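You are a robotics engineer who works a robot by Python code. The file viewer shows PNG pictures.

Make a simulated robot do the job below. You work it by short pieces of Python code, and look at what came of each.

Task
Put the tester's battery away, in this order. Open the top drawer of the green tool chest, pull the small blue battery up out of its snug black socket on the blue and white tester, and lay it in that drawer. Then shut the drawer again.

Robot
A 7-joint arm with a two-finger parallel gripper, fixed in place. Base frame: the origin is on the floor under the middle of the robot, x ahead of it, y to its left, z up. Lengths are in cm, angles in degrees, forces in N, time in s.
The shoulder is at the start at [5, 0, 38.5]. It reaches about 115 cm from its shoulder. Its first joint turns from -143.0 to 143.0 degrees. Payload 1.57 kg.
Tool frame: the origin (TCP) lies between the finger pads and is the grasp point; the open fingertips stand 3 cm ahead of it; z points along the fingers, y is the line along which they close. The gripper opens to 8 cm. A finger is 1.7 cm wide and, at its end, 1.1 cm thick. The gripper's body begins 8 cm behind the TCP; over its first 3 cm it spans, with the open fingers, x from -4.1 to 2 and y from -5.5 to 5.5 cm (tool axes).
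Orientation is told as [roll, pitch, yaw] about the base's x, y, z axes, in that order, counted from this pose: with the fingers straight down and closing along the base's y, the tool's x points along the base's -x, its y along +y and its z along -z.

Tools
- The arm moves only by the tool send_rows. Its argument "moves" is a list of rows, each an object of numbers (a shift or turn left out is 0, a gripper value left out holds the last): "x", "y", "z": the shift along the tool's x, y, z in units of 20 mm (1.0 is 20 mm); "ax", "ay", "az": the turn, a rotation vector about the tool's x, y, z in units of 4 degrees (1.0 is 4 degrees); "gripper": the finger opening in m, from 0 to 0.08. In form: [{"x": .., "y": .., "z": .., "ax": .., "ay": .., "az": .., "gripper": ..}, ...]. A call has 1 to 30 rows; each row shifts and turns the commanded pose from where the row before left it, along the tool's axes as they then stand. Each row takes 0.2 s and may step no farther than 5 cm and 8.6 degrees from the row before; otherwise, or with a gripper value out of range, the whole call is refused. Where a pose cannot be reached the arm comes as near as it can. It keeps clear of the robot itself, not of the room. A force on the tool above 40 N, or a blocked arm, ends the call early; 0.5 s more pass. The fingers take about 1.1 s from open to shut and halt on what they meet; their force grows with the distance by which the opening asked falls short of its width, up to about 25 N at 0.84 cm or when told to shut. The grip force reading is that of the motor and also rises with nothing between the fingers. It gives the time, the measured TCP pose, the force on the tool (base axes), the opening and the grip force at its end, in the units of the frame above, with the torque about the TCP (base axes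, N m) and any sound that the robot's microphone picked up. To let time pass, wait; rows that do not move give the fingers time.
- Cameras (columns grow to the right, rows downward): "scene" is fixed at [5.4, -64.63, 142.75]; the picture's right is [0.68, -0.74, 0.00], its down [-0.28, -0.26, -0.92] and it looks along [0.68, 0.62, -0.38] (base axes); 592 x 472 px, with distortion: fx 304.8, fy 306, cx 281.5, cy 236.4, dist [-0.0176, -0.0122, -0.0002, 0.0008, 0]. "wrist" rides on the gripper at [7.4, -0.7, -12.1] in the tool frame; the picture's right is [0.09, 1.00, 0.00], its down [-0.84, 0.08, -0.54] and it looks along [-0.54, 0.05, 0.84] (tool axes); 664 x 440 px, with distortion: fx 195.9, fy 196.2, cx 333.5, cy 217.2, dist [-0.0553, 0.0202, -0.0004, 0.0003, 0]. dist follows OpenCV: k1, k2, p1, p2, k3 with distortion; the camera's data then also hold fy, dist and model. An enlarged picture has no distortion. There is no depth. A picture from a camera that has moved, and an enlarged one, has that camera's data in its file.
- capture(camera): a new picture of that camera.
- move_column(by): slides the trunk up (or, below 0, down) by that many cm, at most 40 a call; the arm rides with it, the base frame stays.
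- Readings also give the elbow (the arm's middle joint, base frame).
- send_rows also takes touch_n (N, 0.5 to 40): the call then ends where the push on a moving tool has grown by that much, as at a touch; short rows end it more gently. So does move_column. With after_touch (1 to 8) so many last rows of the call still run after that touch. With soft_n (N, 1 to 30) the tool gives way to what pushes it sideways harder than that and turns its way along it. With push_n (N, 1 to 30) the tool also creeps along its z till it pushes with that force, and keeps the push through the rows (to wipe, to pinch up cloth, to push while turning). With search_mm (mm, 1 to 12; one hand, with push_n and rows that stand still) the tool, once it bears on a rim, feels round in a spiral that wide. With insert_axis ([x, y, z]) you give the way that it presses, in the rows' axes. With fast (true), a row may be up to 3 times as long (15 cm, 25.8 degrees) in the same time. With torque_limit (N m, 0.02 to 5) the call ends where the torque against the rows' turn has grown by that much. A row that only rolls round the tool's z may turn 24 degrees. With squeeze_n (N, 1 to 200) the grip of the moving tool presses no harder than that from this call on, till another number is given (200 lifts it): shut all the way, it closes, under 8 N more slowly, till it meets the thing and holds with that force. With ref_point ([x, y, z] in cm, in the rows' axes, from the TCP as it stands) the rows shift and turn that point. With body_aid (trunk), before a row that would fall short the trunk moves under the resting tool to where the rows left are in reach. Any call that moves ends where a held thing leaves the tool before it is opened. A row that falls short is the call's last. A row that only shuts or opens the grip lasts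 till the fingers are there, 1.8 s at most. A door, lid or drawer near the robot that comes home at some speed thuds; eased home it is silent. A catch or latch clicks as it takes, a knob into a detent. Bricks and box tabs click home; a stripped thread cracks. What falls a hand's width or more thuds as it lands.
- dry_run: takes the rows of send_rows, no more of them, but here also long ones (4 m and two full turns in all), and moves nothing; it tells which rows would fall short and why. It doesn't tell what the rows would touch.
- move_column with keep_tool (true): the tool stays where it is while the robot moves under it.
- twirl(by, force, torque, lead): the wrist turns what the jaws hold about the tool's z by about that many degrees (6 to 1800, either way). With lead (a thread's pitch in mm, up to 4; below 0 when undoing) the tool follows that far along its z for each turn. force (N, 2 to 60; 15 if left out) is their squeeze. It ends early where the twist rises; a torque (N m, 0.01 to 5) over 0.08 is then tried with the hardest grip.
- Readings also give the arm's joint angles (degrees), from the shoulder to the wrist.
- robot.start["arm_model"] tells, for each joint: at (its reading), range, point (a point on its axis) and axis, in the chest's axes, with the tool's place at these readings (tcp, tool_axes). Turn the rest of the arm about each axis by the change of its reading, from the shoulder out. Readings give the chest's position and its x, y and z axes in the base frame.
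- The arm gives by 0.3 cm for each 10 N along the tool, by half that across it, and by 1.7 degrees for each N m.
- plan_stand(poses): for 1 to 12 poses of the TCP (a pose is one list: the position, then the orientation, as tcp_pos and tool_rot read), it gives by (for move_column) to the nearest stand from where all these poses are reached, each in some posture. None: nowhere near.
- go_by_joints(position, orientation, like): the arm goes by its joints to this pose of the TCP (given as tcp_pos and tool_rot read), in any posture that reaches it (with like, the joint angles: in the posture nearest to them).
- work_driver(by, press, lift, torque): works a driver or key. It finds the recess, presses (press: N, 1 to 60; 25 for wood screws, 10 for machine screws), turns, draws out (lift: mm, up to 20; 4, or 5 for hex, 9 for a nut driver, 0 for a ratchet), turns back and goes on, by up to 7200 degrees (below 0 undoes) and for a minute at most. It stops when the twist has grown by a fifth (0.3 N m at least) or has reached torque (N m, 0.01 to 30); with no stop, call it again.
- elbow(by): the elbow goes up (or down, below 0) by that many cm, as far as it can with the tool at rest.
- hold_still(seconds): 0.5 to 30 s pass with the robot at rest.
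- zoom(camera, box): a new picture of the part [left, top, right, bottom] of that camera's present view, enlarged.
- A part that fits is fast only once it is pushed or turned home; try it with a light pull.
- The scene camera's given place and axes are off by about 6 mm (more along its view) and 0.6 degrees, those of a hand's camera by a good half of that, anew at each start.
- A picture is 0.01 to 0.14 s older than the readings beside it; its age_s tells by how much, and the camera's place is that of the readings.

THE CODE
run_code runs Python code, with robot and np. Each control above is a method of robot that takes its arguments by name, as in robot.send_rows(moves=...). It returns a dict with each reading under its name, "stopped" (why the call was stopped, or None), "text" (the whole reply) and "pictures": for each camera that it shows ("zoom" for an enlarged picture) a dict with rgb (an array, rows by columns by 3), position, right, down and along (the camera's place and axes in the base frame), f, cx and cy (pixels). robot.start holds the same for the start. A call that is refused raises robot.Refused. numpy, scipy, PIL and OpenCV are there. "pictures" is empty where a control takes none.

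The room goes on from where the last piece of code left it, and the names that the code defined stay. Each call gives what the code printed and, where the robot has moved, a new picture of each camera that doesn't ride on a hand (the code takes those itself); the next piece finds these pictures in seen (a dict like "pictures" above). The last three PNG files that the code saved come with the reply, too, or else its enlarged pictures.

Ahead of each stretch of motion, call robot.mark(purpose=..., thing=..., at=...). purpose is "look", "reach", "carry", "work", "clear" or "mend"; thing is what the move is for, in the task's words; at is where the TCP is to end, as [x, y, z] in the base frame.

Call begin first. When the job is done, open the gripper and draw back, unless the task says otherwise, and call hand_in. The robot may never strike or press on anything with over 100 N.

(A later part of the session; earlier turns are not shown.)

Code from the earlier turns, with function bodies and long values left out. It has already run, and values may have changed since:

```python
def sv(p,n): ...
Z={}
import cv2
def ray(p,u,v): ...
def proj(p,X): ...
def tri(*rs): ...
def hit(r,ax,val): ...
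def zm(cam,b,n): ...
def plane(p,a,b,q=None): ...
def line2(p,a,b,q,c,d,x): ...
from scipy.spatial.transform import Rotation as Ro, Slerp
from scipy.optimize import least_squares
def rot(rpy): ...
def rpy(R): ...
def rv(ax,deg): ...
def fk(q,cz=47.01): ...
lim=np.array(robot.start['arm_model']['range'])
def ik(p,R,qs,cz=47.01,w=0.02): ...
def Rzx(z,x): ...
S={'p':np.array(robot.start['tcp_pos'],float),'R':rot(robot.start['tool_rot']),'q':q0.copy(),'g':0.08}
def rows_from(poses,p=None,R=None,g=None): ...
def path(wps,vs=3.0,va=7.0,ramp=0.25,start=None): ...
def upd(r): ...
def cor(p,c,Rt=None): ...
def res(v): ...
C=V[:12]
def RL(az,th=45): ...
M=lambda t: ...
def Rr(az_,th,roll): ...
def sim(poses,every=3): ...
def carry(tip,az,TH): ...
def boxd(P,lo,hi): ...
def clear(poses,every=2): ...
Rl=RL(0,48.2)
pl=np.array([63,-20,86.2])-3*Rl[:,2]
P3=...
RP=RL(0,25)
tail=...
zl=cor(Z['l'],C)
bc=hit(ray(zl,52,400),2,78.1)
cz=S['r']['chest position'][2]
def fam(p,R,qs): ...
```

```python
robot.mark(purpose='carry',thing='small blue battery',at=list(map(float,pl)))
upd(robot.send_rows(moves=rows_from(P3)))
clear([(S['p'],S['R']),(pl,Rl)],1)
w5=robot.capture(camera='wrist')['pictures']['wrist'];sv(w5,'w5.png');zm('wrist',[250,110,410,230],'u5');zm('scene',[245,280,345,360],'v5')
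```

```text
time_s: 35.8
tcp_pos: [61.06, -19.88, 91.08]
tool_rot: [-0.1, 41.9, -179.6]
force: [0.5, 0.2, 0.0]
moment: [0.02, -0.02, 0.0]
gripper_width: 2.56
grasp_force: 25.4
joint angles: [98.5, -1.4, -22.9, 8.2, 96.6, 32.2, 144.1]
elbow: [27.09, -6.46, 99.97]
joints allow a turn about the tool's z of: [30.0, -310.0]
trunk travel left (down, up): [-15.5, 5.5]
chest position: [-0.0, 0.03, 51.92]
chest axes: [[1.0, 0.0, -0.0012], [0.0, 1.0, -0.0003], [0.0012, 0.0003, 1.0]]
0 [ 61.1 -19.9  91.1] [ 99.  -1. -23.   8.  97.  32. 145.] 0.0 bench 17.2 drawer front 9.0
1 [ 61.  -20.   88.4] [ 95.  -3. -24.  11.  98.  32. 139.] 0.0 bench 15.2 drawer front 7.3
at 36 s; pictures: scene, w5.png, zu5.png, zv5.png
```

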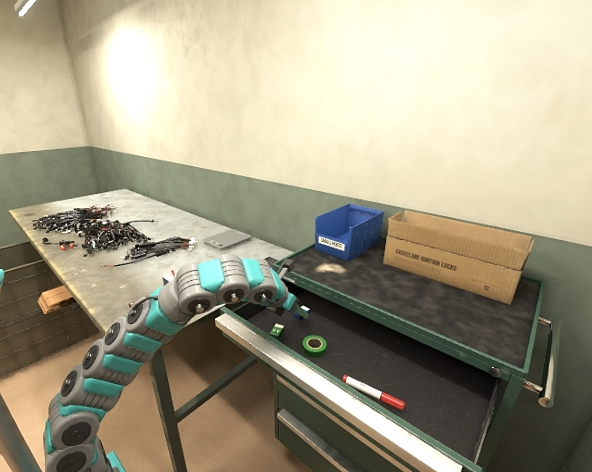

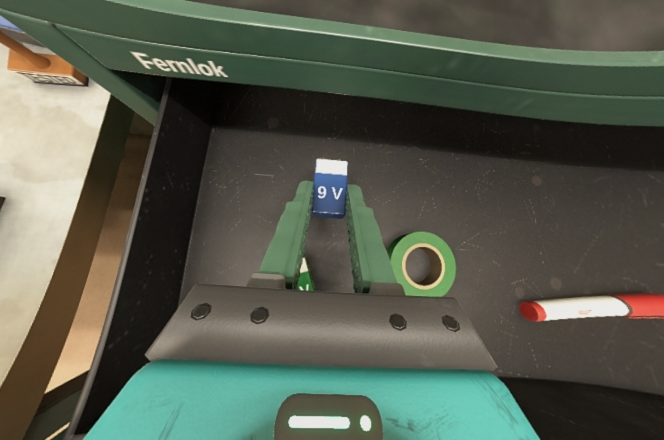

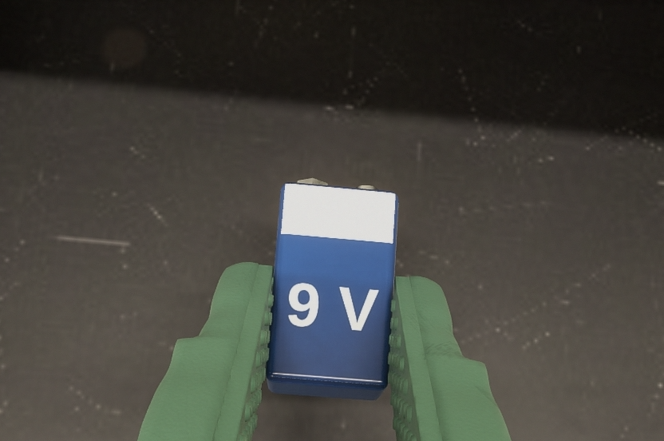

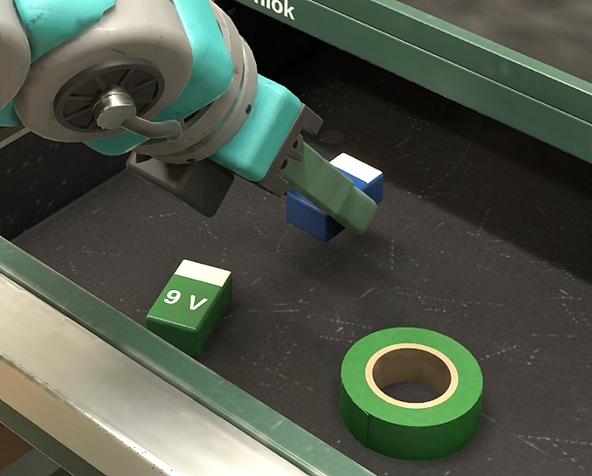

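```python
zu=cor(Z['u5'],C,S['R']);zt=cor(Z['t'],C);w5c=cor(w5,C,S['R']);zv=cor(Z['v5'],C)
print('spot',*tri(ray(zt,437,159),ray(zu,125,46)))
print('scratch',*tri(ray(zt,371,190),ray(zu,58,238)),*tri(ray(zt,391,203),ray(zu,129,245)))
print('tape',*tri(ray(zv,412,374),ray(w5c,423,265)))
```

```text
spot [ 70.96 -13.77  85.79] [0.14, 0.14]
scratch [ 65.15 -12.59  85.61] [0.1, 0.1] [ 65.14 -14.47  85.47] [0.14, 0.14]
tape [ 57.48 -29.09  87.29] [0.07, 0.07]
at 36 s; pictures: none, as the robot has not moved
```

```python
dz=np.cumsum([.3,.45,.45,.4,.3,.2]+[.12]*10)
rows=rows_from([(S['p']-[0,0,d_],S['R']) for d_ in dz])
upd(robot.send_rows(moves=rows,touch_n=2.0))
zm('wrist',[250,110,410,230],'u6');zm('scene',[265,290,335,346],'v6')
```

```text
time_s: 39.0
tcp_pos: [61.09, -19.99, 88.17]
tool_rot: [0.0, 41.9, -179.6]
force: [0.4, 0.8, 0.0]
moment: [-0.01, 0.02, 0.01]
gripper_width: 2.56
grasp_force: 25.0
joint angles: [94.2, -2.8, -24.6, 11.3, 97.7, 31.8, 137.4]
elbow: [27.98, -4.27, 98.7]
joints allow a turn about the tool's z of: [30.0, -310.0]
trunk travel left (down, up): [-15.5, 5.5]
chest position: [-0.0, 0.03, 51.92]
chest axes: [[1.0, 0.0, -0.0012], [0.0, 1.0, -0.0005], [0.0012, 0.0005, 1.0]]
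stopped in row 14: the force on the tool changed by as much as was asked; the commanded pose now lies on the row's line, as far along as the tool got
at 39 s; pictures: scene, zu6.png, zv6.png
```

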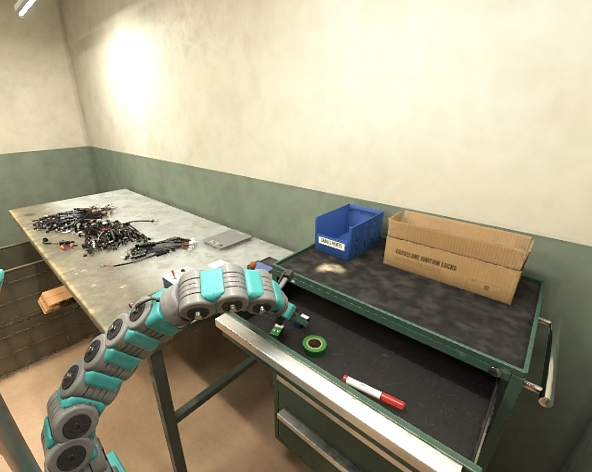

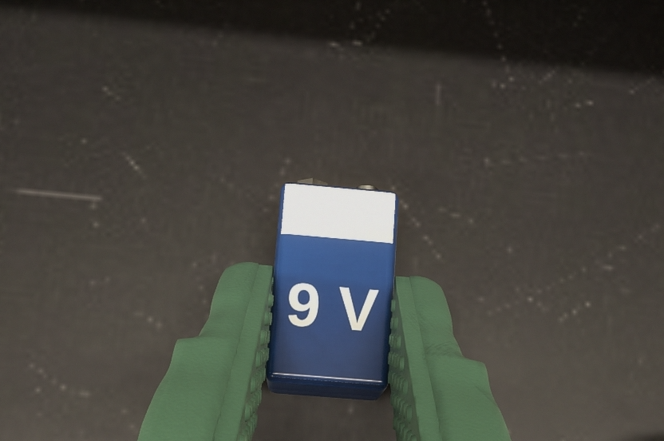

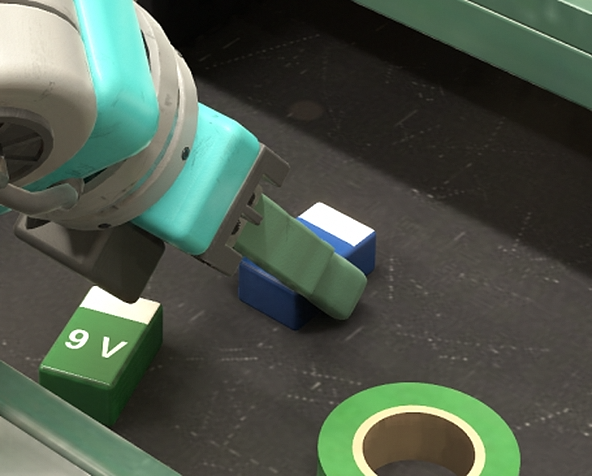

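```python
RP=RL(0,18);tipP=np.array([39.5,-34,91.0]);pP=tipP-3*RP[:,2]
P4=path([([57.8,-20.3,94],RL(0,45)),([47.5,-26,99],RL(0,33)),([38.3,-32,97.2],RL(0,23)),(pP,RP)],vs=2.8,va=7,ramp=.25)
hp=np.array([[sx,sy,3] for sx in(-.85,.85) for sy in(-3.2,3.2)]+[[-.85,0,-2],[-4.3,0,-8],[-4.5,0,-10],[-4.8,0,-13],[-5,0,-17],[-5.5,0,-21]])
print([round(boxd(p+hp@R.T,[42.2,-69,84],[47,-5.5,93.3]),1) for p,R in P4])
t=robot.dry_run(moves=rows_from(P4+[(pP+[d_,0,0],RP) for d_ in(5,10,15,20,26)]))['text'];print(len(P4),t)
clear(P4,3)
if 'every row' in t:
    robot.mark(purpose='clear',thing='small blue battery',at=list(map(float,S['p'])))
    upd(robot.send_rows(moves=[{'gripper':0.04}]))
    zm('wrist',[250,110,410,230],'u7');zm('scene',[265,290,335,346],'v7')
```

```text
[np.float64(2.3), np.float64(2.6), np.float64(3.2), np.float64(3.7), np.float64(4.1), np.float64(5.1), np.float64(5.9), np.float64(5.7), np.float64(4.7), np.float64(3.8), np.float64(3.8), np.float64(3.7), np.float64(2.9), np.float64(2.2), np.float64(2.1), np.float64(2.2), np.float64(2.4), np.float64(2.4)]
18 every row is in reach
0 [ 61.  -20.   88.4] [ 95.  -3. -24.  11.  98.  32. 138.] 0.0 bench 15.2 drawer front 7.2
3 [ 58.9 -20.1  92.5] [ 97.  -3. -22.  11.  96.  33. 139.] 0.0 bench 16.0 drawer front 8.6
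6 [ 53.1 -22.6  97.5] [ 98.  -3. -18.  13.  95.  34. 130.] 0.0 bench 16.5 drawer front 11.7
9 [ 46.2 -26.8  99.2] [100.  -4. -14.  17.  94.  35. 118.] 0.0 bench 17.3 drawer front 13.7
12 [ 39.4 -31.2  98.2] [104.  -3. -11.  20.  92.  35. 104.] 0.0 bench 18.3 drawer front 17.0
15 [ 36.9 -33.7  93.1] [103.  -3. -11.  24.  93.  35.  89.] 0.0 bench 18.4 drawer front 17.1
17 [ 36.6 -34.   91.9] [102.  -3. -11.  25.  94.  35.  86.] 0.0 bench 18.4 drawer front 17.1
time_s: 39.5
tcp_pos: [61.11, -20.01, 88.19]
tool_rot: [0.1, 42.0, -179.6]
force: [-0.8, -0.9, -0.5]
mean force: [0.38, 0.09, -0.06]
moment: [-0.01, -0.02, -0.02]
gripper_width: 4.03
grasp_force: 0.1
joint angles: [94.3, -2.7, -24.5, 11.2, 97.6, 31.8, 137.5]
elbow: [27.87, -4.35, 98.52]
joints allow a turn about the tool's z of: [30.0, -310.0]
trunk travel left (down, up): [-15.5, 5.5]
chest position: [-0.0, 0.03, 51.92]
chest axes: [[1.0, 0.0, -0.0012], [0.0, 1.0, -0.0004], [0.0012, 0.0004, 1.0]]
at 40 s; pictures: scene, zu7.png, zv7.png
```

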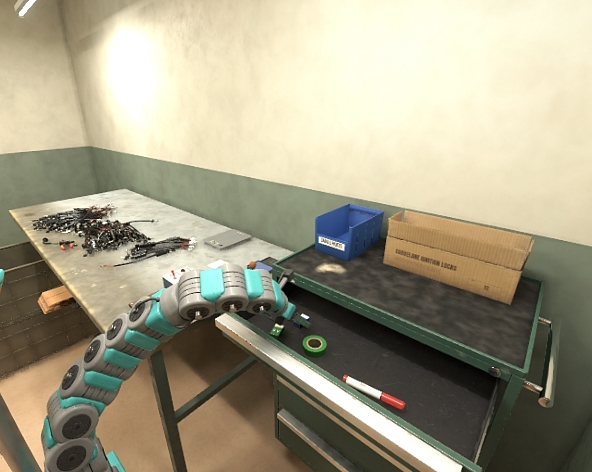

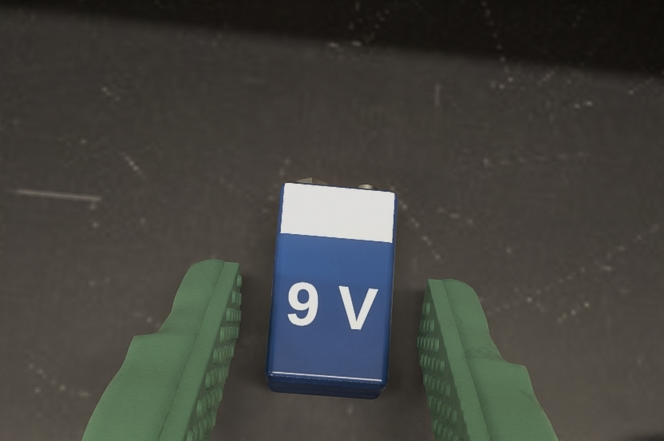

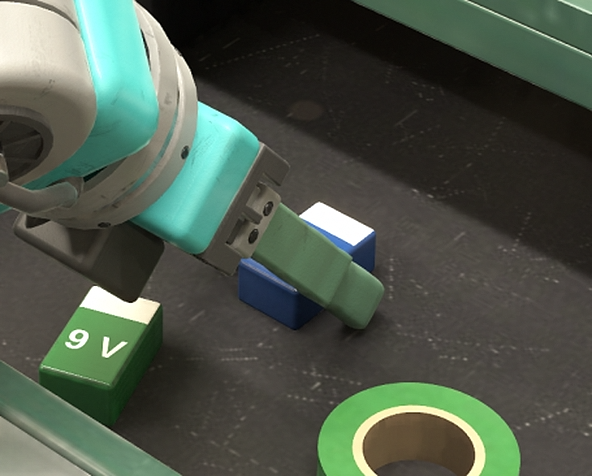

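```python
pP=pP-[.4,0,0]
P4=path([([57.8,-20.3,94],RL(0,45)),([47.5,-26,99],RL(0,33)),([37.9,-32,97.4],RL(0,23)),(pP,RP)],vs=2.8,va=7,ramp=.25)
rows=rows_from(P4);t=robot.dry_run(moves=rows)['text'];print(t)
if 'every row' in t:
    robot.mark(purpose='reach',thing='top drawer handle of the green tool chest',at=list(map(float,pP)))
    upd(robot.send_rows(moves=rows))
    w8=robot.capture(camera='wrist')['pictures']['wrist'];sv(w8,'w8.png');zm('scene',[190,260,530,472],'r2')
```

```text
every row is in reach
time_s: 44.1
tcp_pos: [36.4, -33.66, 92.07]
tool_rot: [-0.4, 71.5, 179.7]
force: [0.3, -0.4, 0.3]
moment: [-0.01, -0.03, 0.0]
gripper_width: 4.03
grasp_force: 0.1
joint angles: [93.8, -2.4, -4.9, 24.6, 81.1, 31.6, 87.6]
elbow: [8.68, -10.32, 102.26]
joints allow a turn about the tool's z of: [80.0, -320.0]
trunk travel left (down, up): [-15.5, 5.5]
chest position: [0.01, -0.03, 51.83]
chest axes: [[1.0, 0.0, 0.0002], [0.0, 1.0, 0.0], [-0.0002, 0.0, 1.0]]
at 44 s; pictures: scene, w8.png, zr2.png
```

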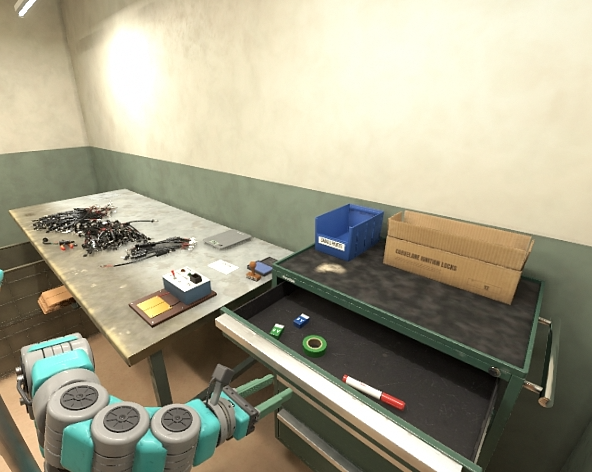

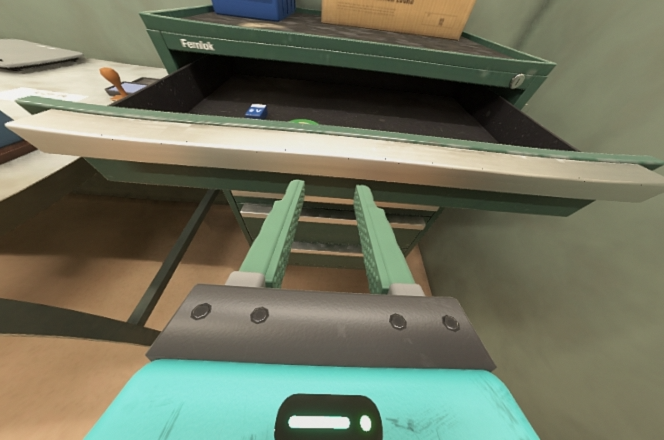

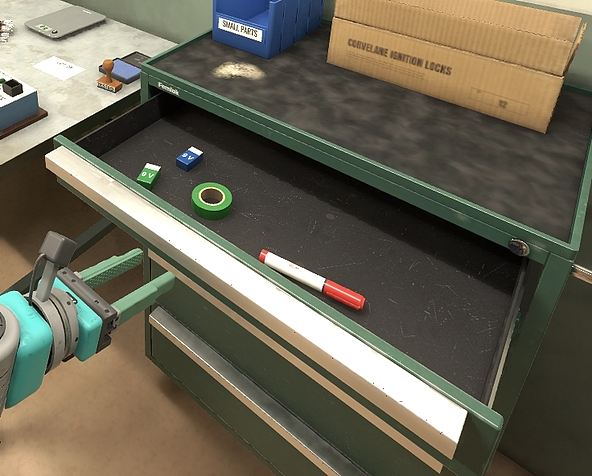

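```python
st=np.array([.4,.7,.7,.6,.5,.5,.7,1.0,1.3]+[1.6]*9+[1.3,1.0,.6,.35]);st*= (60.6-S['p'][0])/st.sum()
xs=S['p'][0]+np.cumsum(st)
P5=[(np.array([x,S['p'][1],S['p'][2]+(91.75-S['p'][2])*min(1,(k+1)/3)]),S['R']) for k,x in enumerate(xs)]
rows=rows_from(P5);t=robot.dry_run(moves=rows_from(P5+[(P5[-1][0]+[2.5,0,0],S['R'])]))['text'];print(t)
if 'every row' in t:
    robot.mark(purpose='work',thing='top drawer of the green tool chest',at=[62.2,float(S['p'][1]),91.75])
    r=upd(robot.send_rows(moves=rows))
    if not r['stopped']:
        xs=np.linspace(S['p'][0],62.7,12)[1:]
        upd(robot.send_rows(moves=rows_from([(np.array([x,S['p'][1],S['p'][2]]),S['R']) for x in xs]),touch_n=12))
    zm('scene',[450,340,550,420],'d2');zm('scene',[260,255,340,320],'e2');sv(robot.capture(camera='wrist')['pictures']['wrist'],'w9.png')
```

```text
every row is in reach
time_s: 48.9
tcp_pos: [60.41, -33.8, 91.68]
tool_rot: [-0.4, 71.5, 179.6]
force: [0.2, 0.6, 0.2]
moment: [0.02, 0.02, 0.06]
gripper_width: 4.03
grasp_force: 0.0
joint angles: [71.7, 2.8, -13.4, 18.9, 94.6, 22.8, 103.2]
elbow: [22.45, -13.89, 99.61]
joints allow a turn about the tool's z of: [70.0, -280.0]
trunk travel left (down, up): [-15.5, 5.5]
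chest position: [-0.02, -0.03, 51.99]
chest axes: [[1.0, -0.0001, -0.0006], [0.0001, 1.0, 0.0003], [0.0006, -0.0003, 1.0]]
time_s: 51.6
tcp_pos: [61.89, -34.0, 91.55]
tool_rot: [-0.6, 71.2, 179.3]
force: [-5.8, 0.1, -2.4]
moment: [0.03, 0.11, -0.06]
gripper_width: 4.06
grasp_force: 0.0
joint angles: [70.8, 3.5, -13.6, 18.1, 93.8, 22.1, 105.1]
elbow: [23.8, -14.65, 98.98]
joints allow a turn about the tool's z of: [60.0, -280.0]
trunk travel left (down, up): [-15.5, 5.5]
chest position: [-0.02, -0.04, 51.98]
chest axes: [[1.0, 0.0, -0.0004], [0.0, 1.0, 0.0005], [0.0004, -0.0005, 1.0]]
heard: click
stopped in row 11: the force on the tool changed by as much as was asked; the commanded pose now lies on the row's line, as far along as the tool got
at 52 s; pictures: scene, zd2.png, ze2.png, w9.png
```

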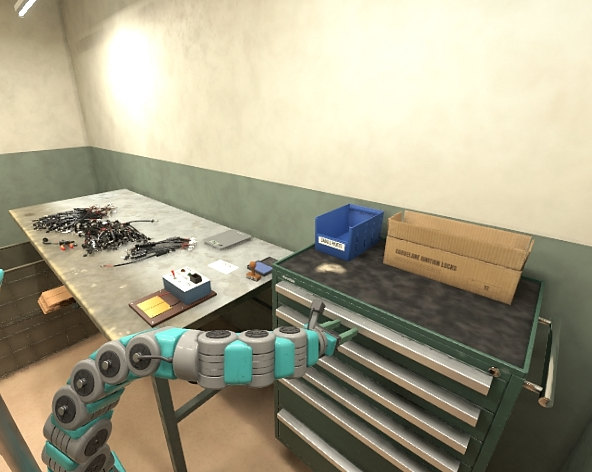

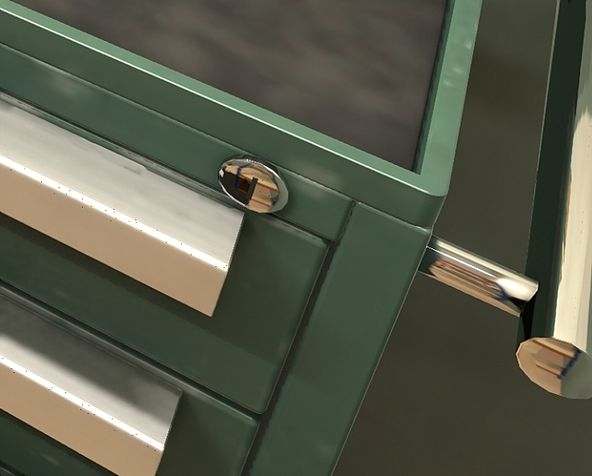

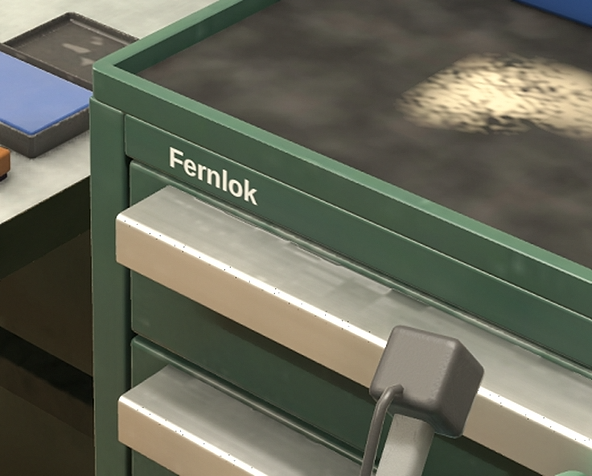

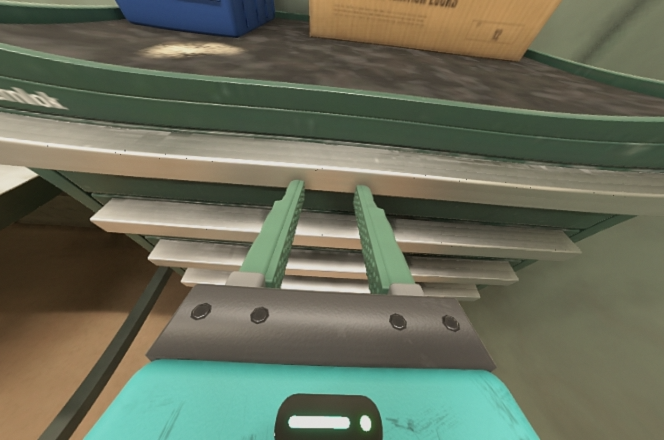

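```python
tgt=S['p']+[-14,0,1.5]
P6=path([(tgt,S['R'])],vs=2.4,ramp=.3)
rows=rows_from(P6,g=[None,None]+[0.08]*(len(P6)-2));t=robot.dry_run(moves=rows)['text'];print(t)
if 'every row' in t:
    robot.mark(purpose='clear',thing='top drawer of the green tool chest',at=list(map(float,tgt)))
    upd(robot.send_rows(moves=rows))
zm('scene',[450,340,550,420],'d3');zm('scene',[135,250,225,335],'o3')
gr=lambda p:cv2.cvtColor(p['rgb'],cv2.COLOR_RGB2GRAY).astype(np.float32)
print('handle shift px',cv2.phaseCorrelate(gr(Z['d'])[215:340,130:260],gr(Z['d3'])[215:340,130:260]))
print('tester shift px',cv2.phaseCorrelate(gr(Z['o'])[200:440,0:500],gr(Z['o3'])[200:440,0:500]))
```

```text
every row is in reach
time_s: 53.6
tcp_pos: [47.96, -33.81, 93.19]
tool_rot: [-0.5, 71.8, 179.3]
force: [0.7, -0.6, 0.2]
moment: [-0.01, 0.01, 0.01]
gripper_width: 8.01
grasp_force: 0.0
joint angles: [79.5, -0.7, -8.6, 22.6, 88.4, 26.9, 95.1]
elbow: [14.79, -11.47, 101.97]
joints allow a turn about the tool's z of: [70.0, -270.0]
trunk travel left (down, up): [-15.5, 5.5]
chest position: [-0.04, -0.02, 52.01]
chest axes: [[1.0, 0.0, -0.0002], [0.0, 1.0, 0.0002], [0.0002, -0.0002, 1.0]]
handle shift px ((0.5226777121206254, 0.5040061888480452), 0.9916082741631402)
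tester shift px ((-0.016612125952320866, -0.004895202333841553), 0.977725904083252)
at 54 s; pictures: scene, zd3.png, zo3.png
```

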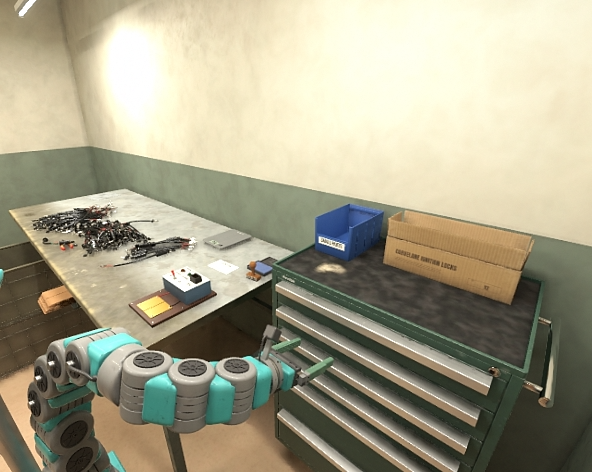

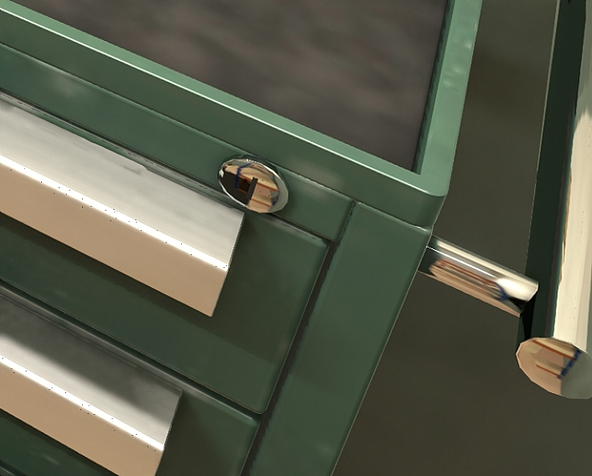

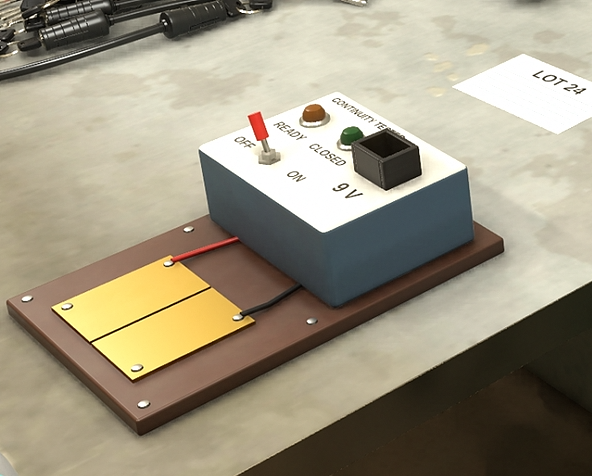

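Request:
hand_in()

```text
Handed in.
```

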